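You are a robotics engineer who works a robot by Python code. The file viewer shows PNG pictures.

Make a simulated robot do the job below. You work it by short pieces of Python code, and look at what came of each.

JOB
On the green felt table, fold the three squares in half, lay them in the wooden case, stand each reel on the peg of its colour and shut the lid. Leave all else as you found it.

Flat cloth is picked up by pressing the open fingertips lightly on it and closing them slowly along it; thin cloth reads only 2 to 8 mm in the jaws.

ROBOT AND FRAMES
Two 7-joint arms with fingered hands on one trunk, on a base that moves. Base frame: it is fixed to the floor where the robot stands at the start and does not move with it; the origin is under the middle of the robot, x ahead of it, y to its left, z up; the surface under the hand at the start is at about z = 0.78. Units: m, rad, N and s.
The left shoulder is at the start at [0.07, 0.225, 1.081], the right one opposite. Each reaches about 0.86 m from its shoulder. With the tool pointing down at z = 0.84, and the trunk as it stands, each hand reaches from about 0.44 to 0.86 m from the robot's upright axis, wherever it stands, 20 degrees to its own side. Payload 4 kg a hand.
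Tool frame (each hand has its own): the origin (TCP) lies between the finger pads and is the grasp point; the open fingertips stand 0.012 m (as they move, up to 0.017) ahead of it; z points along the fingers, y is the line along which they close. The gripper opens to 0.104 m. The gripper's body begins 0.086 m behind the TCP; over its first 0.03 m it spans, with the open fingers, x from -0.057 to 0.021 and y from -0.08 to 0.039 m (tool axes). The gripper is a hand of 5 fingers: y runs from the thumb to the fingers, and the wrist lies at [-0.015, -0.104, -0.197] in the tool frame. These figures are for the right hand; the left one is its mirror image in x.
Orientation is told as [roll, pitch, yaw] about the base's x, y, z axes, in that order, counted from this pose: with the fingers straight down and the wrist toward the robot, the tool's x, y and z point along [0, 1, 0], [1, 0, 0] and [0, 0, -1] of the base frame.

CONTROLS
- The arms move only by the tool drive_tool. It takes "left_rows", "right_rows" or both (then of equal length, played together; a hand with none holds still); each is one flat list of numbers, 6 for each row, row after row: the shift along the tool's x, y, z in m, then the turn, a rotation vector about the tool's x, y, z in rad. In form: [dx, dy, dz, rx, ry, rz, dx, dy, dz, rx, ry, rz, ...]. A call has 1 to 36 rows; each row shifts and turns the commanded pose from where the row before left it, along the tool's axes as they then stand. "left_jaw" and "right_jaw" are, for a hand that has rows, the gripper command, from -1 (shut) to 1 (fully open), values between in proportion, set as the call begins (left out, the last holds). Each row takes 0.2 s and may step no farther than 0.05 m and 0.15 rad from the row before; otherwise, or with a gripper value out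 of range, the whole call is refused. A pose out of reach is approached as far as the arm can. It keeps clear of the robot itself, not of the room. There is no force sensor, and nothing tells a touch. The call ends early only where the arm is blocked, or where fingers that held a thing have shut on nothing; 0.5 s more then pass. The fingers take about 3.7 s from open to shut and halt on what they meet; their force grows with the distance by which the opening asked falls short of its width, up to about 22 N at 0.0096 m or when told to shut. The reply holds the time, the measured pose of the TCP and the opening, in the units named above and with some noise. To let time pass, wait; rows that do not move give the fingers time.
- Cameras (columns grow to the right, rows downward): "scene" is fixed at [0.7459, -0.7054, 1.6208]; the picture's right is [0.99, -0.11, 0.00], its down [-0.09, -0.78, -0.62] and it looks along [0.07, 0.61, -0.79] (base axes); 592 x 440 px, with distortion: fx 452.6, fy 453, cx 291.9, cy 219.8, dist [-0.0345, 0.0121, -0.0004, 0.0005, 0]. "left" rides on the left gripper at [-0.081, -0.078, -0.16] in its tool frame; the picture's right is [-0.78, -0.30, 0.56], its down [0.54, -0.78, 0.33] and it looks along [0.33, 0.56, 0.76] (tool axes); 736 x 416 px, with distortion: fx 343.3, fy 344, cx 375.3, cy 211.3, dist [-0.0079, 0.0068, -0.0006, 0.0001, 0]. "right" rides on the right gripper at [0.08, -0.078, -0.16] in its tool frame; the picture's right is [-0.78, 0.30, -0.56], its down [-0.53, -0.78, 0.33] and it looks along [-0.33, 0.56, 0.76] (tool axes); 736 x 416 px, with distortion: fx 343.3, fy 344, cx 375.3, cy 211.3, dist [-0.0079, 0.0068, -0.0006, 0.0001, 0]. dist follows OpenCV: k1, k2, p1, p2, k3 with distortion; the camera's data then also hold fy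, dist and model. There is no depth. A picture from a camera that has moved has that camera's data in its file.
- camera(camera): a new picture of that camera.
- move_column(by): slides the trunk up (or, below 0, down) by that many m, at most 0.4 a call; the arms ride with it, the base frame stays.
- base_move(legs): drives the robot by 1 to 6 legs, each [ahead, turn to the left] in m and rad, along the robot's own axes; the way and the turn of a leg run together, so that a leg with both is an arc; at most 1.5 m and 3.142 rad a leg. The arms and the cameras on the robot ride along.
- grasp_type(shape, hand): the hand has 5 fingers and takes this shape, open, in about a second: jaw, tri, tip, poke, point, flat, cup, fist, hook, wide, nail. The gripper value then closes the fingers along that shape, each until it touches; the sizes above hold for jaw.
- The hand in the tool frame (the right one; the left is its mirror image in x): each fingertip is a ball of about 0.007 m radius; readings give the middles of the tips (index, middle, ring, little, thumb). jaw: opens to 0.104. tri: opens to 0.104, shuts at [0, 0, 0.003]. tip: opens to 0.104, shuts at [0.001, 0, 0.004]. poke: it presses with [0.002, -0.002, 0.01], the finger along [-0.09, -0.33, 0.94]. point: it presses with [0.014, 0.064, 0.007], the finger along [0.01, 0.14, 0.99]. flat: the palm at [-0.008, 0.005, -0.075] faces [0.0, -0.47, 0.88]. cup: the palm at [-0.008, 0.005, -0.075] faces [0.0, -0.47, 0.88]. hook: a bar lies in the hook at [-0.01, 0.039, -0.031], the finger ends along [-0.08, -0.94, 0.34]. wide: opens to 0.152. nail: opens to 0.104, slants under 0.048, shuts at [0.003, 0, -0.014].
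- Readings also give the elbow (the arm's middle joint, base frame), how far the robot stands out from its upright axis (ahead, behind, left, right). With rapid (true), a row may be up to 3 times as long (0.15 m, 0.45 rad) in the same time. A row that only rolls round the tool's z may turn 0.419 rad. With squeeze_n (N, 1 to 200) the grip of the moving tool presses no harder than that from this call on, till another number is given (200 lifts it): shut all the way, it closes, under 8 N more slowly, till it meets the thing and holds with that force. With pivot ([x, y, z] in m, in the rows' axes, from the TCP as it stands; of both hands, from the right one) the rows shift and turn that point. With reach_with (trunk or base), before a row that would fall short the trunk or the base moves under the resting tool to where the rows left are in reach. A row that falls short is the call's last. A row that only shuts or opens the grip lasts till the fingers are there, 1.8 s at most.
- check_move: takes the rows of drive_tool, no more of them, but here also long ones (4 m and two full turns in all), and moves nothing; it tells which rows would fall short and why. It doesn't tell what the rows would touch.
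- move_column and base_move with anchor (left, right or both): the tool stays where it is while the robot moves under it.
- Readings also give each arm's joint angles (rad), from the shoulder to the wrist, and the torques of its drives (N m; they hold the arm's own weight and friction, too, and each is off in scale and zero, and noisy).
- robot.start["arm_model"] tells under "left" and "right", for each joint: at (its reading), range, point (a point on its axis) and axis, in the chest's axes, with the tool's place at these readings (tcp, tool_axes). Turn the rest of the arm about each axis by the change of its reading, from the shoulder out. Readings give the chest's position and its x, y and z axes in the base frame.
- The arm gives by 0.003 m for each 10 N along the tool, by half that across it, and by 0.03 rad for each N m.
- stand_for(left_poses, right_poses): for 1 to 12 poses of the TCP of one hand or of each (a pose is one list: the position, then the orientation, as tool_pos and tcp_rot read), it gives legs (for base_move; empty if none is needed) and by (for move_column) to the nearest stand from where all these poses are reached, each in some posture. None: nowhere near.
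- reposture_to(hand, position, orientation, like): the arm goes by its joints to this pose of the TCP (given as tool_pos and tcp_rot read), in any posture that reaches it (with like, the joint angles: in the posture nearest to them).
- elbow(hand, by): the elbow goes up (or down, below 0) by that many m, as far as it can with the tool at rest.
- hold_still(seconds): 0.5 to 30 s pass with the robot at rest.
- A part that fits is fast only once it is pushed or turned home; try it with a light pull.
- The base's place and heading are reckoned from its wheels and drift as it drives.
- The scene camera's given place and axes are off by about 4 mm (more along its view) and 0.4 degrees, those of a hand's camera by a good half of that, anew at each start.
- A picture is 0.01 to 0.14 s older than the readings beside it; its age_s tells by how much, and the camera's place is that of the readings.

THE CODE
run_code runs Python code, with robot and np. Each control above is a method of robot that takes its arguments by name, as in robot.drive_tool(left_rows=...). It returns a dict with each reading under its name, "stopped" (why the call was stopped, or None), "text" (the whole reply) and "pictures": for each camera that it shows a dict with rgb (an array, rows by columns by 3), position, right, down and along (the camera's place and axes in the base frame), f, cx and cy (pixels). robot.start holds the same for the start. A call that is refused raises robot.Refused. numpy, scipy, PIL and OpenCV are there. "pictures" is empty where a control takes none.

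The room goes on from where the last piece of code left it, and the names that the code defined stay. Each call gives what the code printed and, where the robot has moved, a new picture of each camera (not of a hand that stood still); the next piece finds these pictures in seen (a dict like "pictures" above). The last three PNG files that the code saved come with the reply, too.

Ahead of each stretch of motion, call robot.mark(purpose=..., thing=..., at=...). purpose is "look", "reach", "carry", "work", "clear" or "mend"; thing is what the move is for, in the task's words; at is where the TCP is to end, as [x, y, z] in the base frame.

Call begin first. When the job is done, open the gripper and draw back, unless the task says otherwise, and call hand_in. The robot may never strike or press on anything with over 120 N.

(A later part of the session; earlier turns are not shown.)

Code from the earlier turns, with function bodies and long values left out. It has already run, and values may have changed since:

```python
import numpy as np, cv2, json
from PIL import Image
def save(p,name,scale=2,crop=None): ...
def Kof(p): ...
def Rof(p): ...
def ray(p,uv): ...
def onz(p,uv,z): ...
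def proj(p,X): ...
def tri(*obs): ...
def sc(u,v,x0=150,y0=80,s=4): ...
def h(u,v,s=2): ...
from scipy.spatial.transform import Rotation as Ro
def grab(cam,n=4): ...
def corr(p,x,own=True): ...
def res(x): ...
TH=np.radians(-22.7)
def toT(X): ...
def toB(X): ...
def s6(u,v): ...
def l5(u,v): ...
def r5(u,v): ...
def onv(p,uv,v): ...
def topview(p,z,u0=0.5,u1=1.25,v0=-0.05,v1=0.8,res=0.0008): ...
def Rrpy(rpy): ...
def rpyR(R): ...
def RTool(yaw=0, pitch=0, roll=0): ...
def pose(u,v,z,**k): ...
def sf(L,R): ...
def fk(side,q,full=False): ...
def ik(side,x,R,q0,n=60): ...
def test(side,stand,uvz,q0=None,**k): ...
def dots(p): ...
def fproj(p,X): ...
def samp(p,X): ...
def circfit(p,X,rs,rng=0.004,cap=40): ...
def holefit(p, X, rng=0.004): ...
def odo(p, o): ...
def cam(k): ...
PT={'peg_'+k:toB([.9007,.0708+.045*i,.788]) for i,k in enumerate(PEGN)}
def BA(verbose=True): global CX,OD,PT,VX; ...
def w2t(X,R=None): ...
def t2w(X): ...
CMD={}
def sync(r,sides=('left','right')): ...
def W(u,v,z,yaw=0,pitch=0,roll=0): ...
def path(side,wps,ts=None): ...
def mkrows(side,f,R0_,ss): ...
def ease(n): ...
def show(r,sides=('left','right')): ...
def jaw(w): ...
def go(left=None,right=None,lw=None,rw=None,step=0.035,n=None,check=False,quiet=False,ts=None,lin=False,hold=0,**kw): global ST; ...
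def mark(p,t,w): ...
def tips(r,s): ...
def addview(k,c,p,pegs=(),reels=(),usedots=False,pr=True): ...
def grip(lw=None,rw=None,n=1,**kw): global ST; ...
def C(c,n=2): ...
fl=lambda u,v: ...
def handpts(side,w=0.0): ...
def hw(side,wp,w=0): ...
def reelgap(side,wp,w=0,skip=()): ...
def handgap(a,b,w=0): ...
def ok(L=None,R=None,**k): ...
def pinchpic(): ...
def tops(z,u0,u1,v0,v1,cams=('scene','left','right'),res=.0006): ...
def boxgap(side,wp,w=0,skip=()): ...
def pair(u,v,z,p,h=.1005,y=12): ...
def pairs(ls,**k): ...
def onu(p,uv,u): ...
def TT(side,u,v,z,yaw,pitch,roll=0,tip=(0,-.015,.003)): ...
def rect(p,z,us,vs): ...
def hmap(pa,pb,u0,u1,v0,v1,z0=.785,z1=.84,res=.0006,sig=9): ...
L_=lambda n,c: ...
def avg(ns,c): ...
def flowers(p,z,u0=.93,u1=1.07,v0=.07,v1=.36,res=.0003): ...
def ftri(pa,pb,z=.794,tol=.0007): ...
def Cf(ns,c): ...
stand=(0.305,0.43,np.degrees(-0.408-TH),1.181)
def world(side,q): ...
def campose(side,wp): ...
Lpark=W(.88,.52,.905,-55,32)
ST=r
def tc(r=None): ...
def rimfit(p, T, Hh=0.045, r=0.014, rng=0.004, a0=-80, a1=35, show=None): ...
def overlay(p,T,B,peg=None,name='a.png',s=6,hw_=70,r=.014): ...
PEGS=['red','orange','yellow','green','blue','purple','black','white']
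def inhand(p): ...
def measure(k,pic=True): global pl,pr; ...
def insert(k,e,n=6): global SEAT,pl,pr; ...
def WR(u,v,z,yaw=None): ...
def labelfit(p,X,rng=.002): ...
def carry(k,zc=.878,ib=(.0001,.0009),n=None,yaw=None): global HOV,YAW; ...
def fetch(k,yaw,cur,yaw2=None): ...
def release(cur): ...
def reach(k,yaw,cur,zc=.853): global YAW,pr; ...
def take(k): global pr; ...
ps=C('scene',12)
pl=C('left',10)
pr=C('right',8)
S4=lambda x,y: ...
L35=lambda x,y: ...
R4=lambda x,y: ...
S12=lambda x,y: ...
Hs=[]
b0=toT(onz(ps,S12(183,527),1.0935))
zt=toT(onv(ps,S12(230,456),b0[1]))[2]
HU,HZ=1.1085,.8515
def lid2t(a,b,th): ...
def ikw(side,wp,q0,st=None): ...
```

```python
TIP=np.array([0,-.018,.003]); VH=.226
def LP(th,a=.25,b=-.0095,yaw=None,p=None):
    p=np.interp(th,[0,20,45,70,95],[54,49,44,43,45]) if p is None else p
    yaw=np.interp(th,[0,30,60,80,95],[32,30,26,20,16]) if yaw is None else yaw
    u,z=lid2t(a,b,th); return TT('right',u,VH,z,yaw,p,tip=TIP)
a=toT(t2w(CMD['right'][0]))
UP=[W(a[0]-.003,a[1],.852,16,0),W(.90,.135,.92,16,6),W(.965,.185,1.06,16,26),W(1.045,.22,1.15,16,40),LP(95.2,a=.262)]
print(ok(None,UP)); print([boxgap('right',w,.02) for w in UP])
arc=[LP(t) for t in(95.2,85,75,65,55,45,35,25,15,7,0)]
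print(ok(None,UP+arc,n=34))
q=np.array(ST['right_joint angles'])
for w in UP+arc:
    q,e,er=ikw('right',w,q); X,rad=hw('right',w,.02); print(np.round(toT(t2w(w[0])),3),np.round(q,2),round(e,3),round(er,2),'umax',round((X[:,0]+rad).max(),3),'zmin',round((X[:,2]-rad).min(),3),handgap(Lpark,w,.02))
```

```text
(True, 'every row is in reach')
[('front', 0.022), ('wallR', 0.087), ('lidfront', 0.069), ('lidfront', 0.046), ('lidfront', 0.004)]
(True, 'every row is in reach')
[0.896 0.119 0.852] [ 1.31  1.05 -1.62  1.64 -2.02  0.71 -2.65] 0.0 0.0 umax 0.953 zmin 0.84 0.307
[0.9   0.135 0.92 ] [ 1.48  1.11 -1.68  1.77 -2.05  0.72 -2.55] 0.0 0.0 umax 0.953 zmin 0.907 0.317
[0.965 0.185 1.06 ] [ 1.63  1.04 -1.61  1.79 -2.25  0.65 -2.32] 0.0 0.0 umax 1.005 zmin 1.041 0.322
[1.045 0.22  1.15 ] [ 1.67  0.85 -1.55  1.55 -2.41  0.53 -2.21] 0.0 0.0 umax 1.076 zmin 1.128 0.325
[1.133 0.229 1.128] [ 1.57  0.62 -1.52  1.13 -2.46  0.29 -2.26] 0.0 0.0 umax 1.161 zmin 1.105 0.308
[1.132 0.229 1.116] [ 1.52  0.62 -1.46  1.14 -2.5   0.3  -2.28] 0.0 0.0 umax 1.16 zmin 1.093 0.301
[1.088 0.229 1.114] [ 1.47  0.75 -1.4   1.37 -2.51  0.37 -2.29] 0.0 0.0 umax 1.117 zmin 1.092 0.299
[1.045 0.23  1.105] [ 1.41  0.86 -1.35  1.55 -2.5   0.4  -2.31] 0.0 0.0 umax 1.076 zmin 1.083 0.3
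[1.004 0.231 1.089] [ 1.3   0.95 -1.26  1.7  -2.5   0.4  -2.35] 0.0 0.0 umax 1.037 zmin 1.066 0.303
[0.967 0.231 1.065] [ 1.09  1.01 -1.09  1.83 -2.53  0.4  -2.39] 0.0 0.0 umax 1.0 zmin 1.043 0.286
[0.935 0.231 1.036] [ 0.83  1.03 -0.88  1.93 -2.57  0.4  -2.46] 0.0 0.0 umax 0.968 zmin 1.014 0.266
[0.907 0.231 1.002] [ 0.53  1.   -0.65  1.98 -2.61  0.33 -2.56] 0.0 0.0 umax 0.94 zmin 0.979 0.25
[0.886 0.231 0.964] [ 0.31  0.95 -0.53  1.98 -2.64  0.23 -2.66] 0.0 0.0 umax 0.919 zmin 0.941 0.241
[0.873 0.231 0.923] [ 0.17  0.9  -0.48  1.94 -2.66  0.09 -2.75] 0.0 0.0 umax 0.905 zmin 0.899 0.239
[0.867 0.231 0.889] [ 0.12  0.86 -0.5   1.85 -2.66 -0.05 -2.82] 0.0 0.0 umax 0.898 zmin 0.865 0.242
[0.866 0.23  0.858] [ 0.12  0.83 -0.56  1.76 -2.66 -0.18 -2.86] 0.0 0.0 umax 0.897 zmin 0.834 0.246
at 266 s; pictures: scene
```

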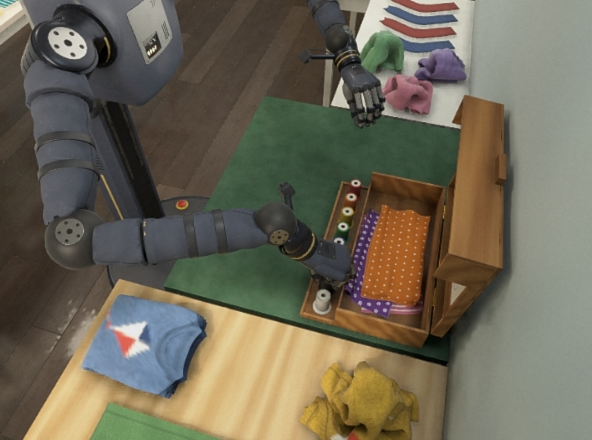

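```python
release('black')
a=toT(t2w(CMD['right'][0]))
UP=[W(a[0]-.001,a[1],.855,16,0),W(.90,.135,.92,16,6),W(.965,.185,1.06,16,26),W(1.045,.22,1.152,16,40),LP(95.2,a=.274,b=-.022)]
assert ok(None,UP)[0]
mark('reach','lid',LP(95.2))
go(None,UP,step=.036)
ps=C('scene',10); pl=C('left',6); pr=C('right',8)
save(ps,'a.png',5,(290,150,460,350)); save(pl,'b.png',3,(380,20,660,290))
```

```text
right t 266.9 at [0.8982 0.1151 0.8309] err [ 0.  -3.2  1.4] rot [-0.006  0.01   0.003] w 0.0281 q [0.85, 0.974, -1.021, 1.595, -2.136, 0.892, -2.845] el [ 0.53 -0.07  1.06]
right t 270.2 at [1.122  0.2285 1.1414] err [ 0.3 -0.4  0.2] rot [0.005 0.01  0.001] w 0.029 q [1.33, 0.578, -1.011, 1.183, -2.358, 0.497, -2.73] el [0.65 0.03 1.12]
at 270 s; pictures: scene, right, a.png, b.png
```

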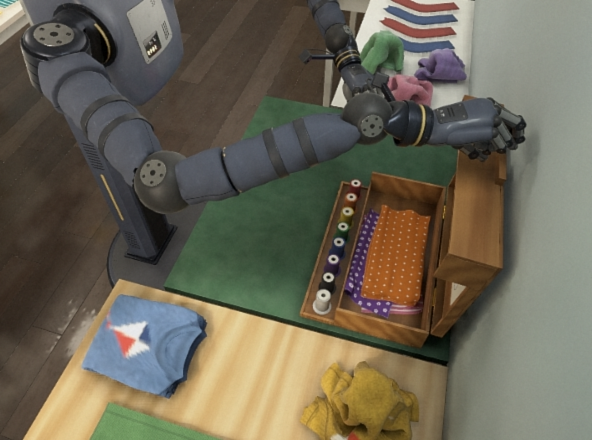

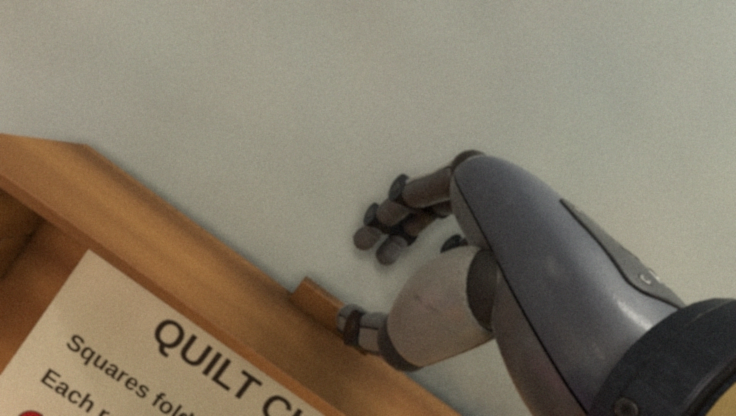

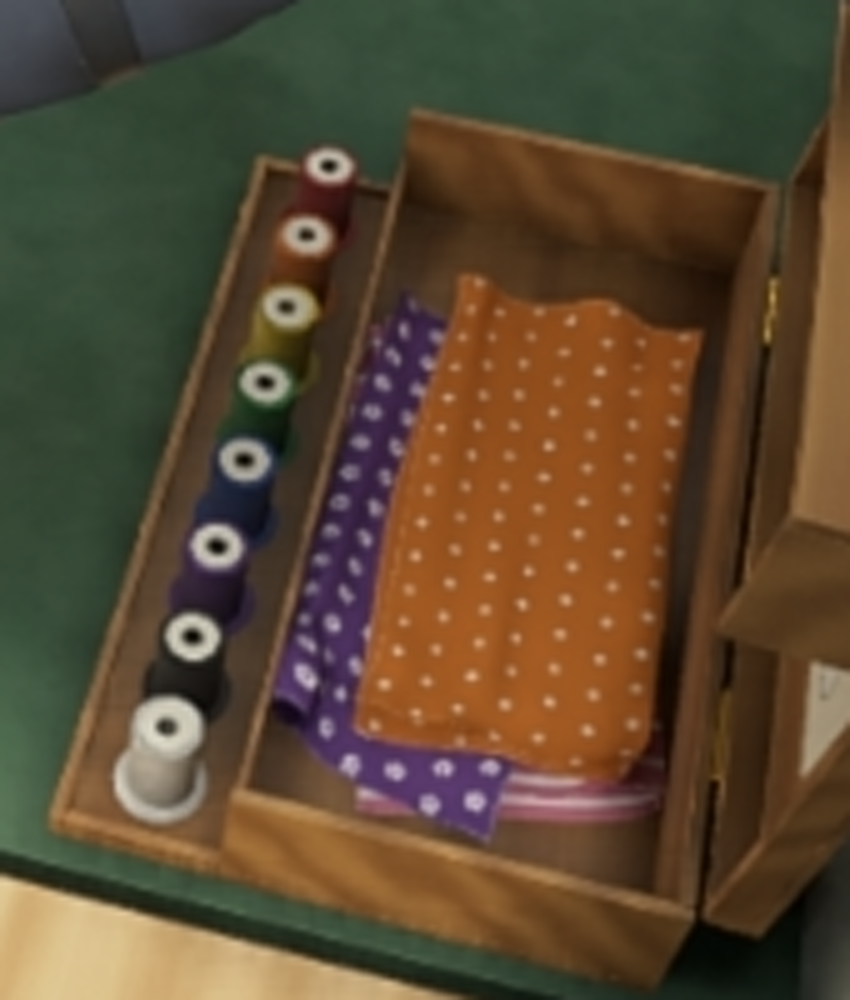

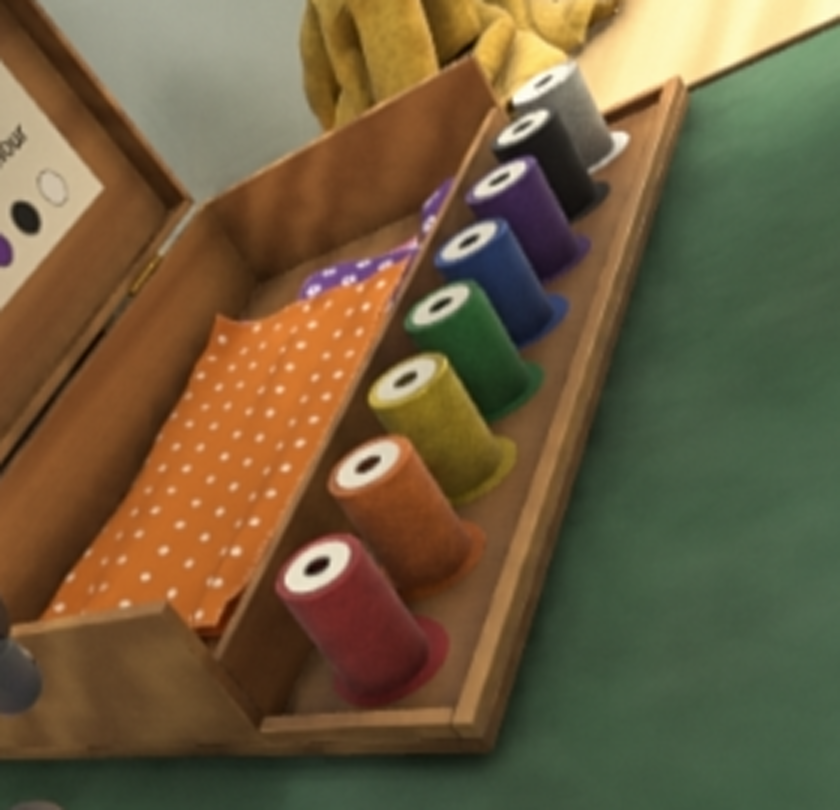

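```python
def lidpt(a,b,v,th):
    u,z=lid2t(a,b,th); return toB([u+(v-.229)*.009,v,z])
def lidov(p,th,name,crop,s):
    x0,y0,x1,y1=crop; im=cv2.resize(np.ascontiguousarray(p['rgb'][y0:y1,x0:x1]),None,fx=s,fy=s,interpolation=cv2.INTER_CUBIC); im=(255*(im/255.)**.8).astype('u1')
    E=[((.243,-.055,.04),(.243,-.055,.417)),((.243,.0194,.04),(.243,.0194,.417)),((.243,-.055,.417),(.243,.0194,.417)),((.243,-.055,.04),(.243,.0194,.04)),((.243,.0194,.417),(0,.0194,.417)),((.243,.0194,.04),(0,.0194,.04)),
       ((.243,.0055,.2005),(.243,.0055,.2595)),((.257,.0055,.2005),(.257,.0055,.2595)),((.257,.0175,.2005),(.257,.0175,.2595)),((.243,.0055,.2595),(.257,.0055,.2595))]
    for A_,B_ in E:
        A_=np.array(A_);B_=np.array(B_)
        for t in np.linspace(0,1,max(3,int(np.linalg.norm(A_-B_)/.008))):
            X=lidpt(*(A_+(B_-A_)*t),th)
            if (X-p['position'])@p['along']<.02: continue
            q=(proj(p,X)-[x0,y0]+.5)*s-.5
            if np.abs(q).max()<5000: cv2.circle(im,(int(round(q[0])),int(round(q[1]))),2,(0,255,0),-1)
    Image.fromarray(im).save(name)
lidov(pr,95.2,'a.png',(0,110,460,416),3)
X,e=tri((pr,(306,276)),(ps,S12(228,163))); print(np.round(toT(X),4),e)
print(np.round(tips(ST,'right')[[0,1,4]],4),ST['right_fingertips'])
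```

```text
[1.1369 0.2555 1.1128] [array([-0.3,  4.1]), array([ 0.9, -1.3])]
[[1.1389 0.2423 1.1542]
 [1.1426 0.2246 1.1532]
 [1.1079 0.2257 1.1243]] [[0.0088, 0.0233, 0.0048], [-0.0093, 0.0217, 0.0046], [-0.025, -0.006, -0.0541], [-0.0367, -0.0082, -0.0616], [0.0011, -0.0222, 0.0023]]
at 270 s; pictures: a.png
```

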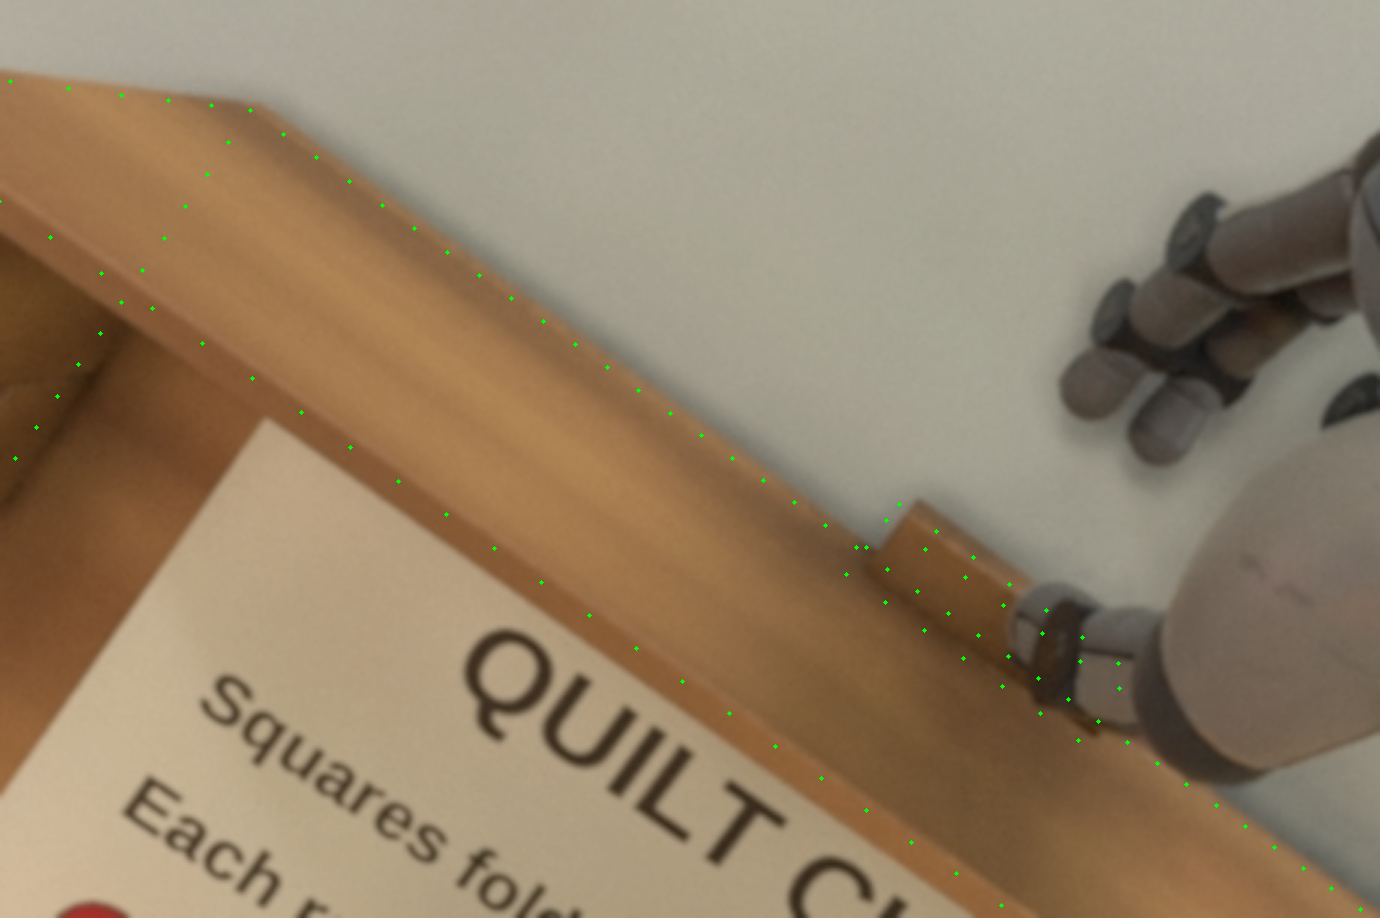

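```python
w=LP(95.2,a=.250,b=-.0095)
go(None,[LP(95.2,a=.258,b=-.011),w],rw=.020,n=6,squeeze_n=6)
t_=tips(ST,'right')[[0,1,4]]; print(np.round(t_,4),ST['right_fingertips'])
def t2lid(X,th):
    t=np.radians(th); du=X[0]-HU; dz=X[2]-HZ; return np.round([-du*np.cos(t)+dz*np.sin(t),du*np.sin(t)+dz*np.cos(t)],4)
print([t2lid(x,95.2) for x in t_], ST['right_joint torques'])
pr=C('right',4); ps=C('scene',6); lidov(pr,95.2,'a.png',(200,170,460,400),4); lidov(ps,95.2,'b.png',(400,80,540,360),3.5)
```

```text
right t 271.9 at [1.1308 0.2281 1.1174] err [-1.2 -0.7  1.3] rot [ 0.005  0.01  -0.001] w 0.0191 q [1.339, 0.572, -1.093, 1.129, -2.365, 0.415, -2.684] el [0.65 0.03 1.12]
[[1.1429 0.2406 1.1261]
 [1.1486 0.2234 1.1268]
 [1.1217 0.2255 1.1045]] [[0.0088, 0.0168, 0.0042], [-0.0093, 0.018, 0.0043], [-0.025, -0.006, -0.0541], [-0.0358, -0.0076, -0.0625], [-0.0001, -0.0158, 0.0027]]
[array([0.2766, 0.0093]), array([0.2778, 0.015 ]), array([ 0.2531, -0.0098])] [20.08, 1.08, 5.96, 2.53, -0.16, -0.63, -0.07]
at 272 s; pictures: scene, right, a.png, b.png
```

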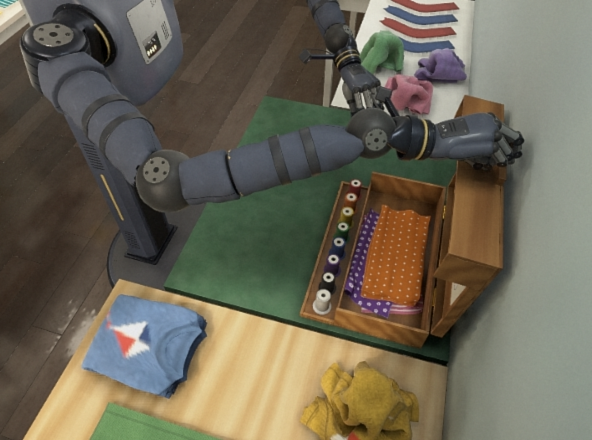

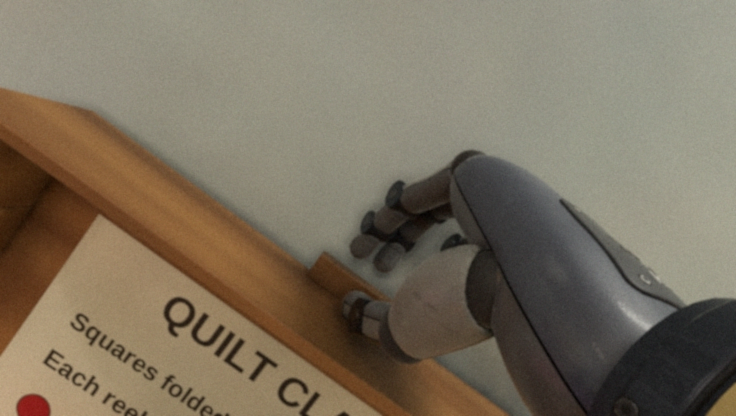

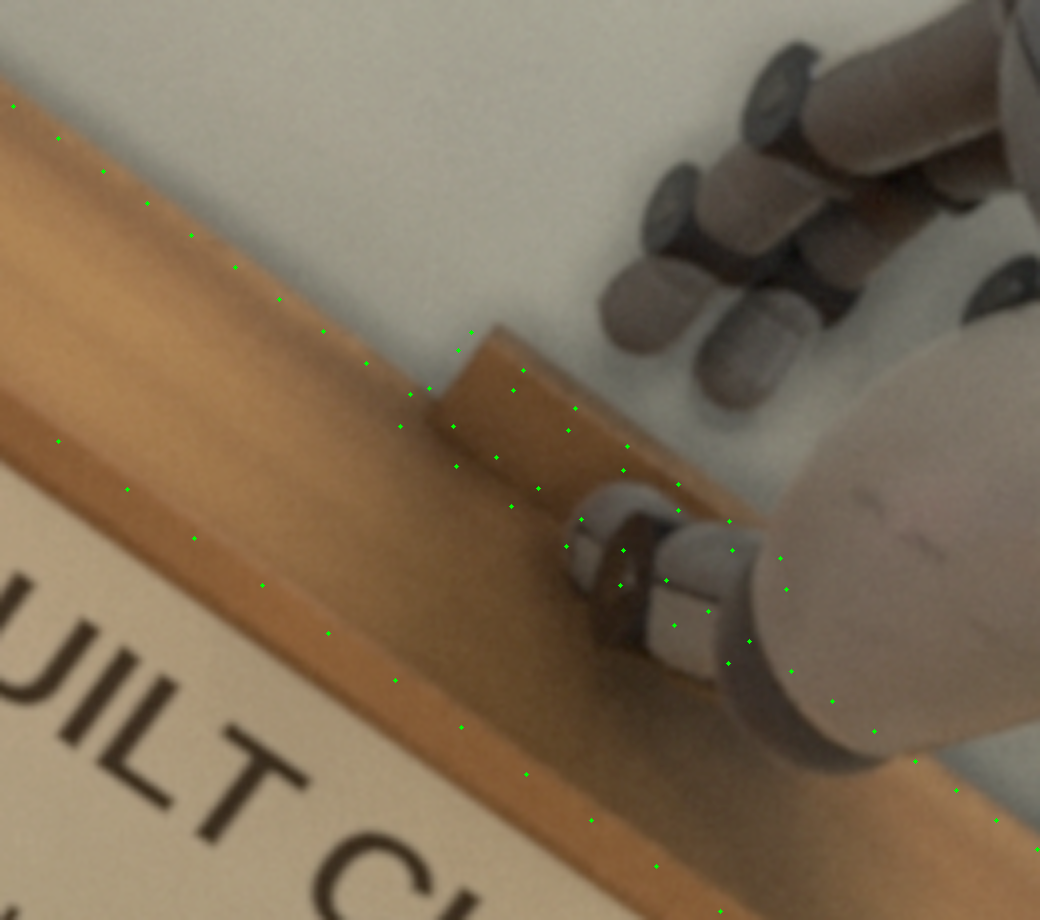

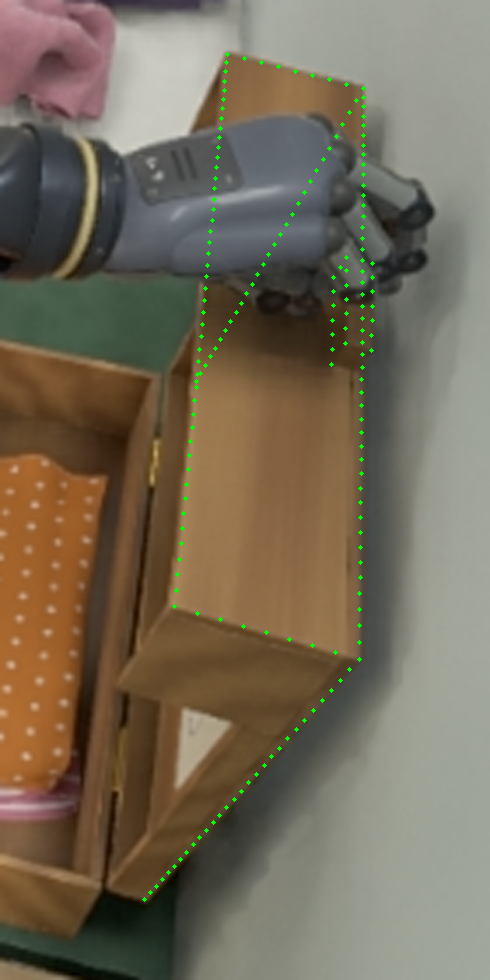

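```python
r=robot.camera(camera='scene'); print(r.get('time_s'),r.get('right_tool_pos'),np.round(CMD['right'][0],4))
arc=[LP(t,a=aa) for t,aa in((90,.2503),(84,.2508),(76,.2513),(68,.2515))]
o=ok(None,arc); print(o); assert o[0]
mark('work','lid',LP(0))
go(None,arc,n=10)
t_=tips(ST,'right')[[0,1,4]]; print([t2lid(x,68) for x in t_],ST['right_fingertips'],ST['right_joint torques'])
pr=C('right',4); ps=C('scene',6); pl=C('left',4)
lidov(pr,68,'a.png',(200,170,460,400),4); lidov(ps,68,'b.png',(340,60,540,360),3.2)
```

```text
None None [ 1.1323 -0.2345  1.1161]
(True, 'every row is in reach')
right t 274.4 at [1.0136 0.2297 1.0991] err [-2.1 -0.7  3.5] rot [ 0.001  0.007 -0.   ] w 0.0193 q [1.189, 0.881, -1.051, 1.656, -2.374, 0.489, -2.571] el [ 0.58 -0.05  1.11]
[array([0.2688, 0.0176]), array([0.2668, 0.0249]), array([ 0.2542, -0.0119])] [[0.0088, 0.0168, 0.0042], [-0.0086, 0.0179, 0.004], [-0.025, -0.006, -0.0541], [-0.0358, -0.0076, -0.0625], [0.0001, -0.0201, 0.0038]] [15.08, 2.97, 5.9, 0.76, -0.25, -0.17, -0.21]
at 274 s; pictures: scene, right, a.png, b.png
```

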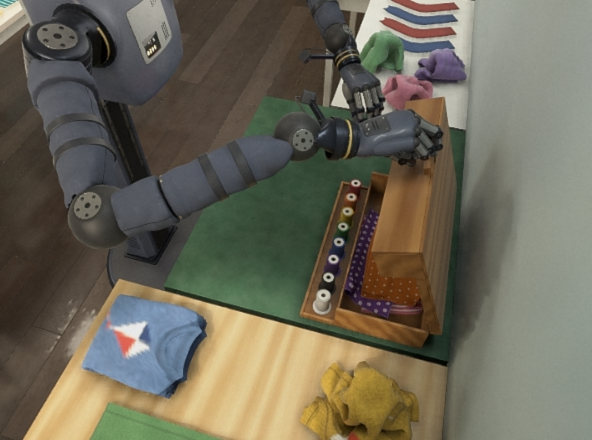

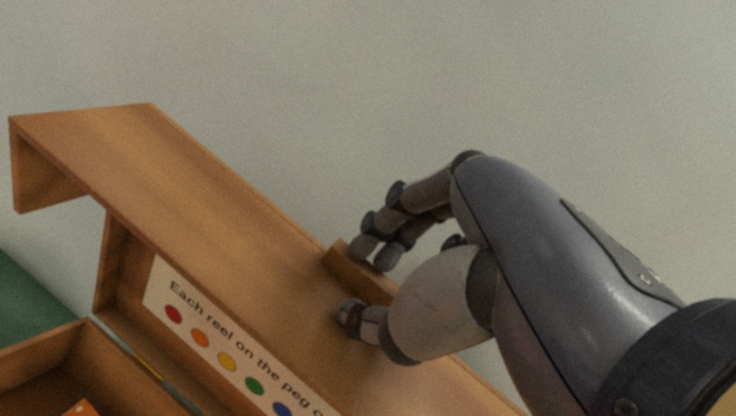

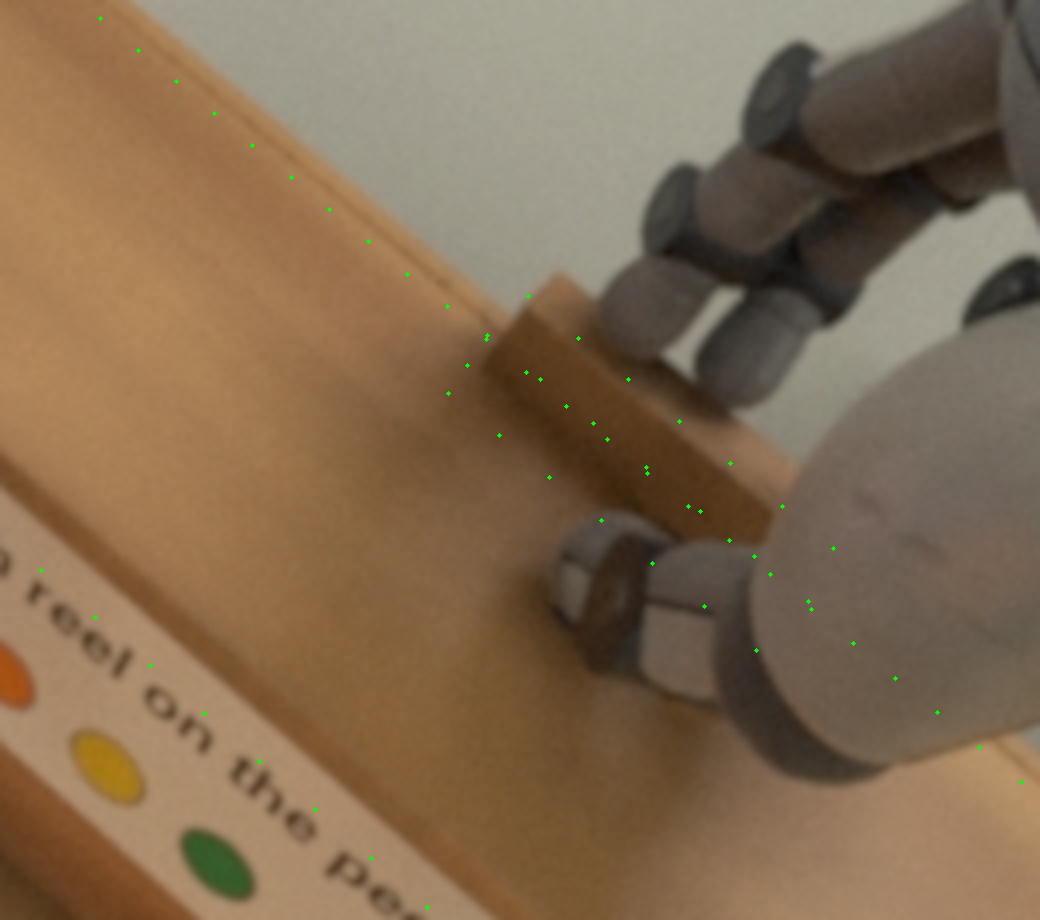

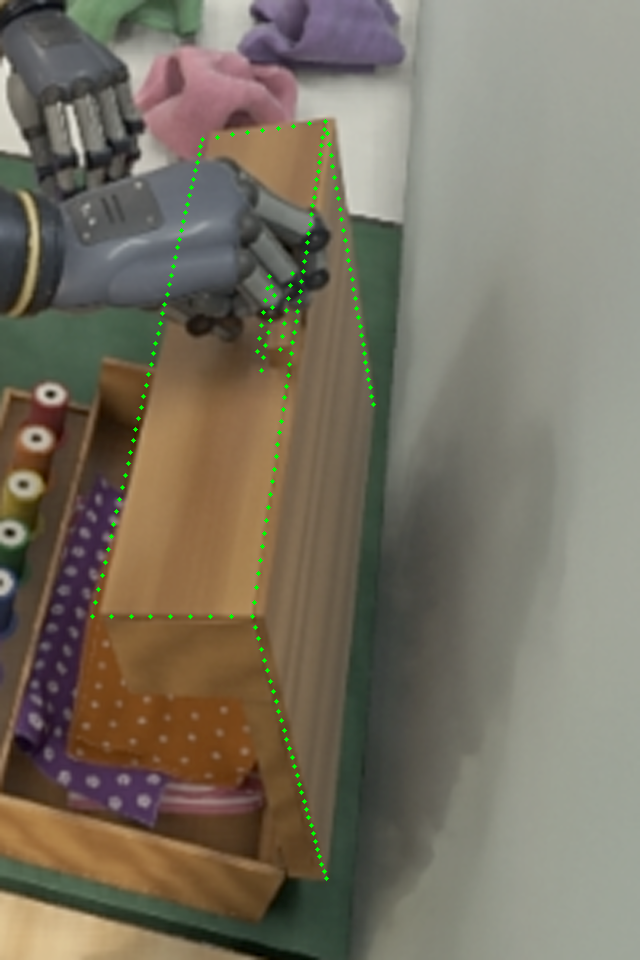

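```python
pr=C('right',8); ps=C('scene',10); pl=C('left',6)
S32=lambda x,y:sc(x,y,340,60,3.2)
for nm,o in(('free-left',((ps,S32(209,132)),(pr,(9,117)))),('top-left',((ps,S32(335,118)),(pr,(150,103))))):
    X,e=tri(*o); X=toT(X); X[0]-=(X[1]-.229)*.009; print(nm,np.round(X,4),e,t2lid(X,68),t2lid(X,69))
for k in PEGS:
    X,b=holefit(ps,PT['peg_'+k]+[0,0,.043],.006); print(k,np.round((toT(X)-toT(PT['peg_'+k]))*1000,1)[:2],end=' ')
lidov(pr,69,'a.png',(0,80,460,416),3); lidov(pl,69,'b.png',(120,0,560,300),2.5); lidov(ps,69,'c.png',(360,80,480,350),4)
```

```text
free-left [0.9696 0.4162 1.0623] [array([-0. ,  0.1]), array([-0.1, -0.4])] [ 0.2475 -0.0498] [ 0.2466 -0.0541]
top-left [1.0408 0.4176 1.087 ] [array([-0.,  0.]), array([-0., -0.])] [0.2437 0.0255] [0.2441 0.0212]
red [-0.1  0.5] orange [-1.3 -0.4] yellow [-1.  -0.6] green [-0.6 -0.5] blue [0.2 0.8] purple [-0.7 -0.4] black [-0.1 -0.8] white [0.2 1.1]
at 274 s; pictures: a.png, b.png, c.png
```

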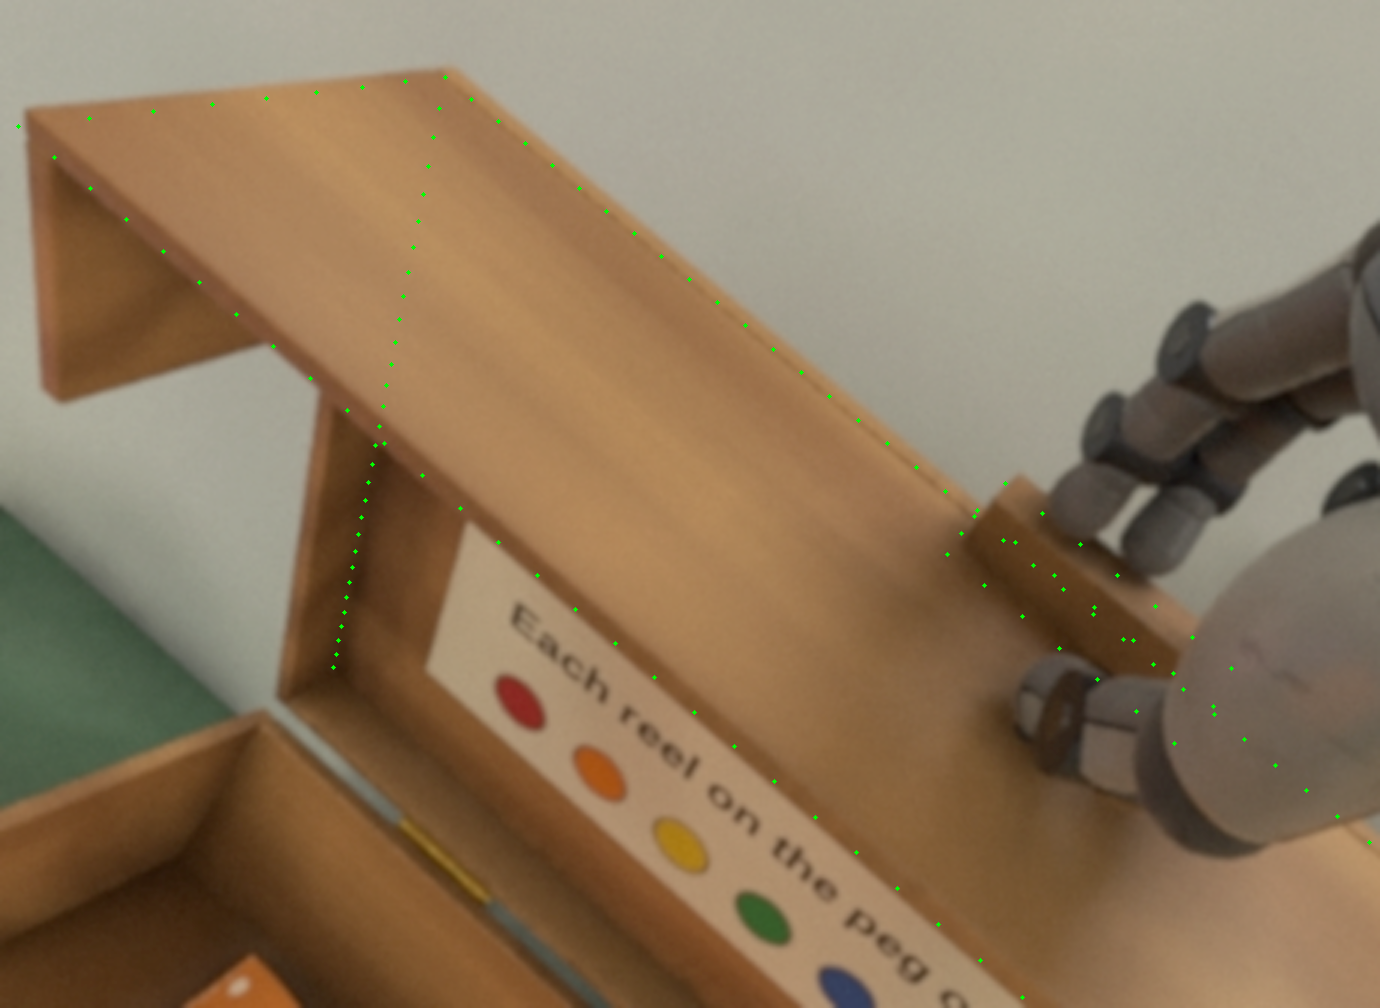

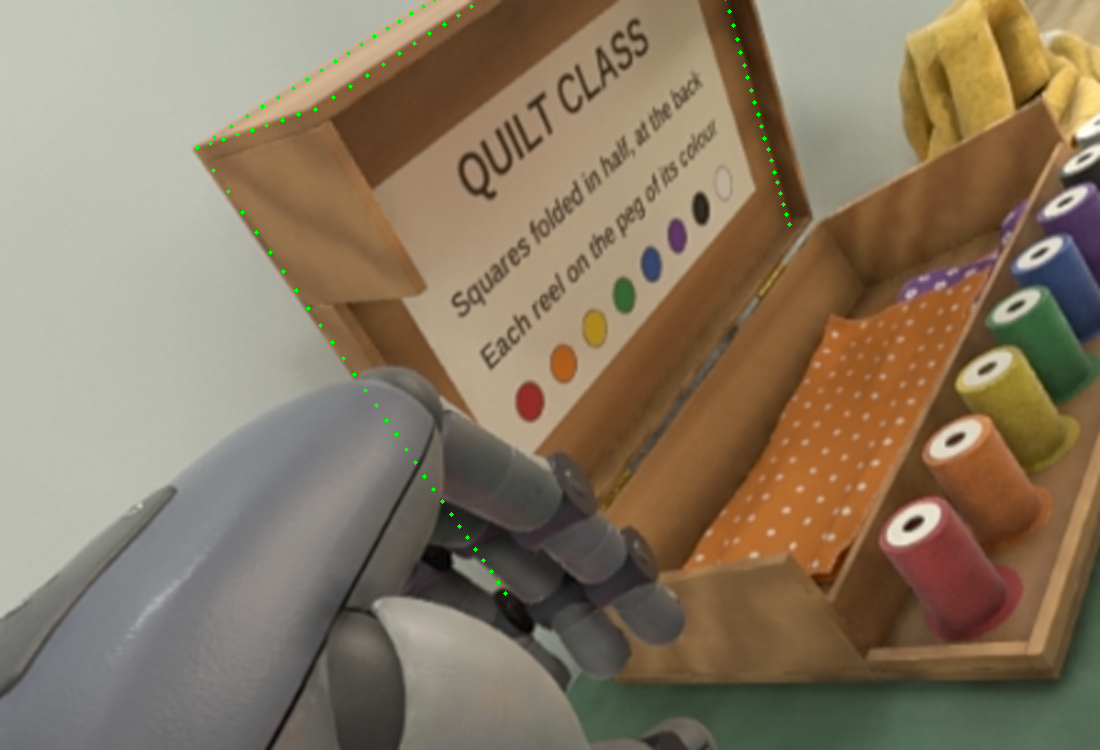

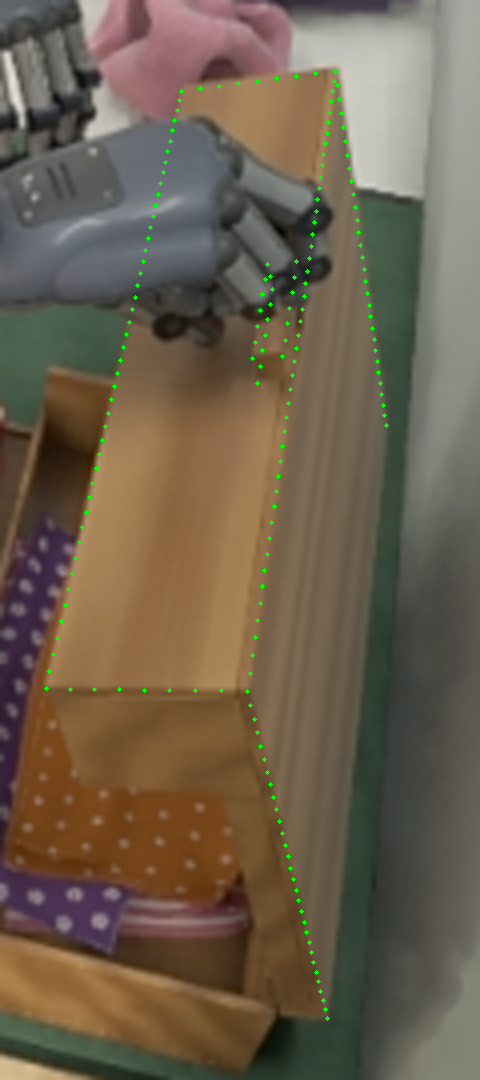

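```python
TIP=np.array([0,-.022,.003])
def LQ(th,a=.2545,b=-.001,p=None):
    p=np.interp(th,[0,15,30,45,55,69.2],[54,51,46,39,33,26]) if p is None else p
    yaw=np.interp(th,[0,30,60,69.2],[32,30,25,23.5])
    u,z=lid2t(a,b,th); return TT('right',u,VH,z,yaw,p,tip=TIP)
c1=[LQ(69.2,a=.2552,b=-.0115,p=43),LQ(69.2,a=.2550,b=-.003,p=41),LQ(69.2,b=-.002)]
rest=[LQ(t) for t in(62,54,46,38,30,22,14,7,0)]
print(ok(None,c1),ok(None,c1+rest,n=34))
for w in c1+rest[::2]:
    P=[toT(t2w(w[0]+w[1]@np.array(t))) for t in((.009,.021,.004),(-.009,.022,.004),(0,-.022,.003))]
    th=np.degrees(np.arctan2(P[2][2]-HZ,HU-P[2][0]))+.3 if not any(w is x for x in c1) else 69.2
    print(round(th,1),[t2lid(x,th) for x in P])
assert ok(None,c1+rest,n=34)[0]
mark('work','lid',LQ(0))
go(None,c1,rw=.028,n=8,ts=[0,.25,.55,1])
t_=tips(ST,'right')[[0,1,4]]; print([t2lid(x,69.2) for x in t_],ST['right_joint torques'])
pr=C('right',6); ps=C('scene',6)
lidov(pr,69.2,'a.png',(0,40,460,416),3); lidov(ps,69.2,'c.png',(360,80,480,350),4)
```

```text
(True, 'every row is in reach') (True, 'every row is in reach')
69.2 [array([0.2725, 0.023 ]), array([0.2704, 0.0305]), array([ 0.2552, -0.0115])]
69.2 [array([0.2709, 0.0319]), array([0.2688, 0.0395]), array([ 0.255, -0.003])]
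69.2 [array([0.2596, 0.0346]), array([0.2572, 0.0422]), array([ 0.2545, -0.002 ])]
62.1 [array([0.2578, 0.0354]), array([0.2544, 0.0429]), array([ 0.2545, -0.0013])]
46.1 [array([0.2546, 0.0357]), array([0.2489, 0.0425]), array([ 0.2545, -0.0013])]
30.1 [array([0.2503, 0.0359]), array([0.2424, 0.0412]), array([ 0.2545, -0.0013])]
14.1 [array([0.2437, 0.0352]), array([0.2344, 0.0383]), array([ 0.2545, -0.0013])]
0.1 [array([0.2369, 0.0328]), array([0.2269, 0.0336]), array([ 0.2545, -0.0013])]
right t 276.4 at [1.033  0.2319 1.1017] err [-0.3 -1.4  0.7] rot [-0.002  0.005  0.001] w 0.0276 q [1.436, 0.757, -1.189, 1.431, -1.986, 0.778, -2.847] el [ 0.62 -0.02  1.15]
[array([0.2603, 0.0347]), array([0.2587, 0.0411]), array([ 0.2555, -0.0024])] [19.64, 0.08, 7.86, 0.97, -0.38, -1.15, -0.05]
at 276 s; pictures: scene, right, a.png, c.png
```

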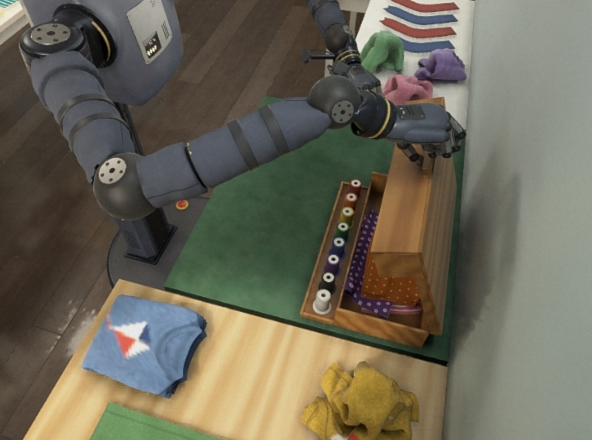

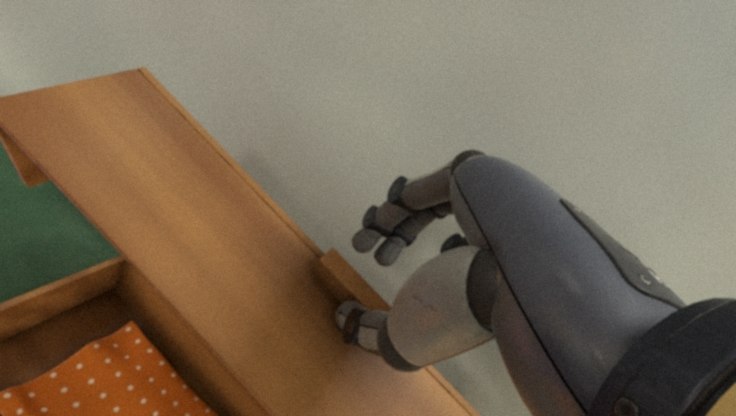

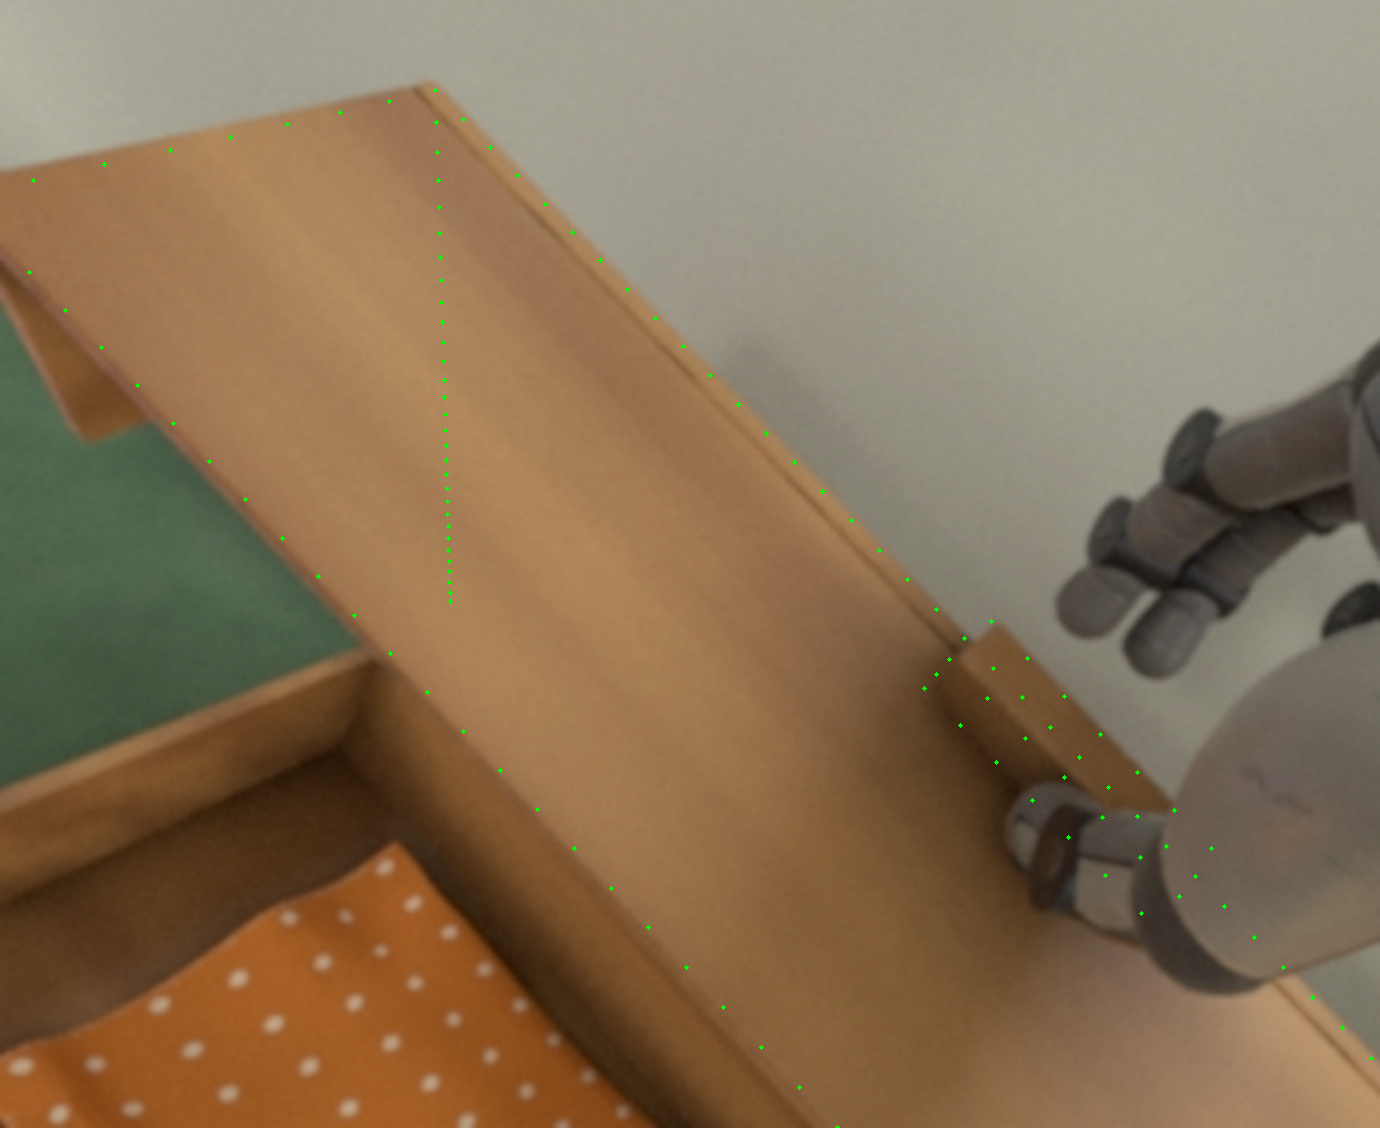

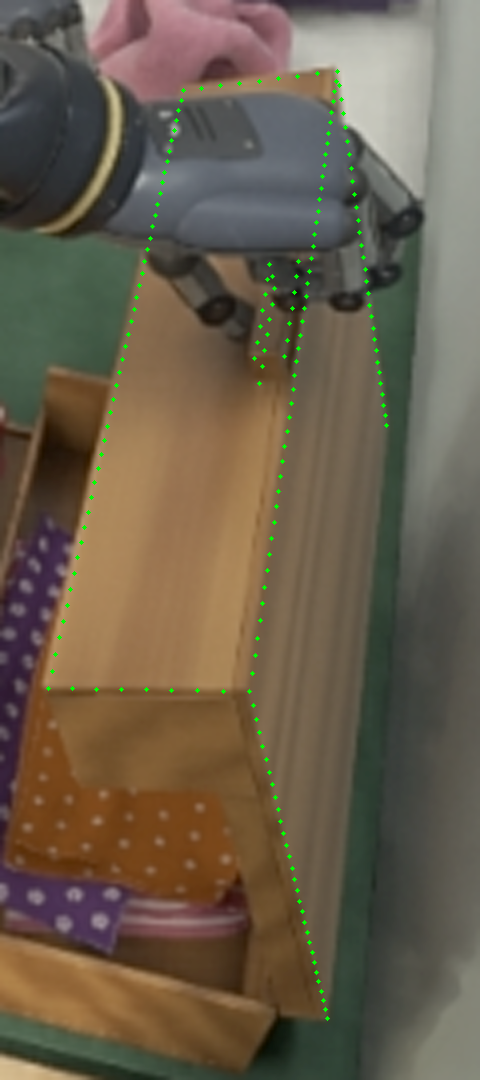

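```python
seg=[LQ(t,a=.2537) for t in(62,54,46,38,30,22,15,9)]
o=ok(None,seg,n=18); print(o); assert o[0]
mark('work','lid',LQ(0,a=.2537))
go(None,seg,n=18)
t_=tips(ST,'right')[[0,1,4]]; print([t2lid(x,9) for x in t_],ST['right_fingertips'],ST['right_joint torques'])
pr=C('right',6); ps=C('scene',6); pl=C('left',4)
lidov(pr,9,'a.png',(0,40,560,416),2.4); lidov(ps,9,'c.png',(270,140,480,350),4); lidov(pl,9,'b.png',(330,0,660,300),3)
```

```text
(True, 'every row is in reach')
right t 280.4 at [0.8665 0.2291 0.9104] err [-0.8 -2.7  1. ] rot [-0.001  0.007 -0.005] w 0.0283 q [0.131, 0.881, -0.478, 1.906, -2.794, 0.007, -2.656] el [ 0.42 -0.05  0.97]
[array([0.2412, 0.0357]), array([0.233 , 0.0375]), array([0.2548, 0.0006])] [[0.0091, 0.0212, 0.004], [-0.0079, 0.0213, 0.0033], [-0.025, -0.006, -0.0541], [-0.0358, -0.0076, -0.0625], [0.0001, -0.0214, 0.0028]] [11.31, 7.45, 6.81, 5.59, 0.05, -1.12, -0.02]
at 280 s; pictures: scene, right, a.png, c.png, b.png
```

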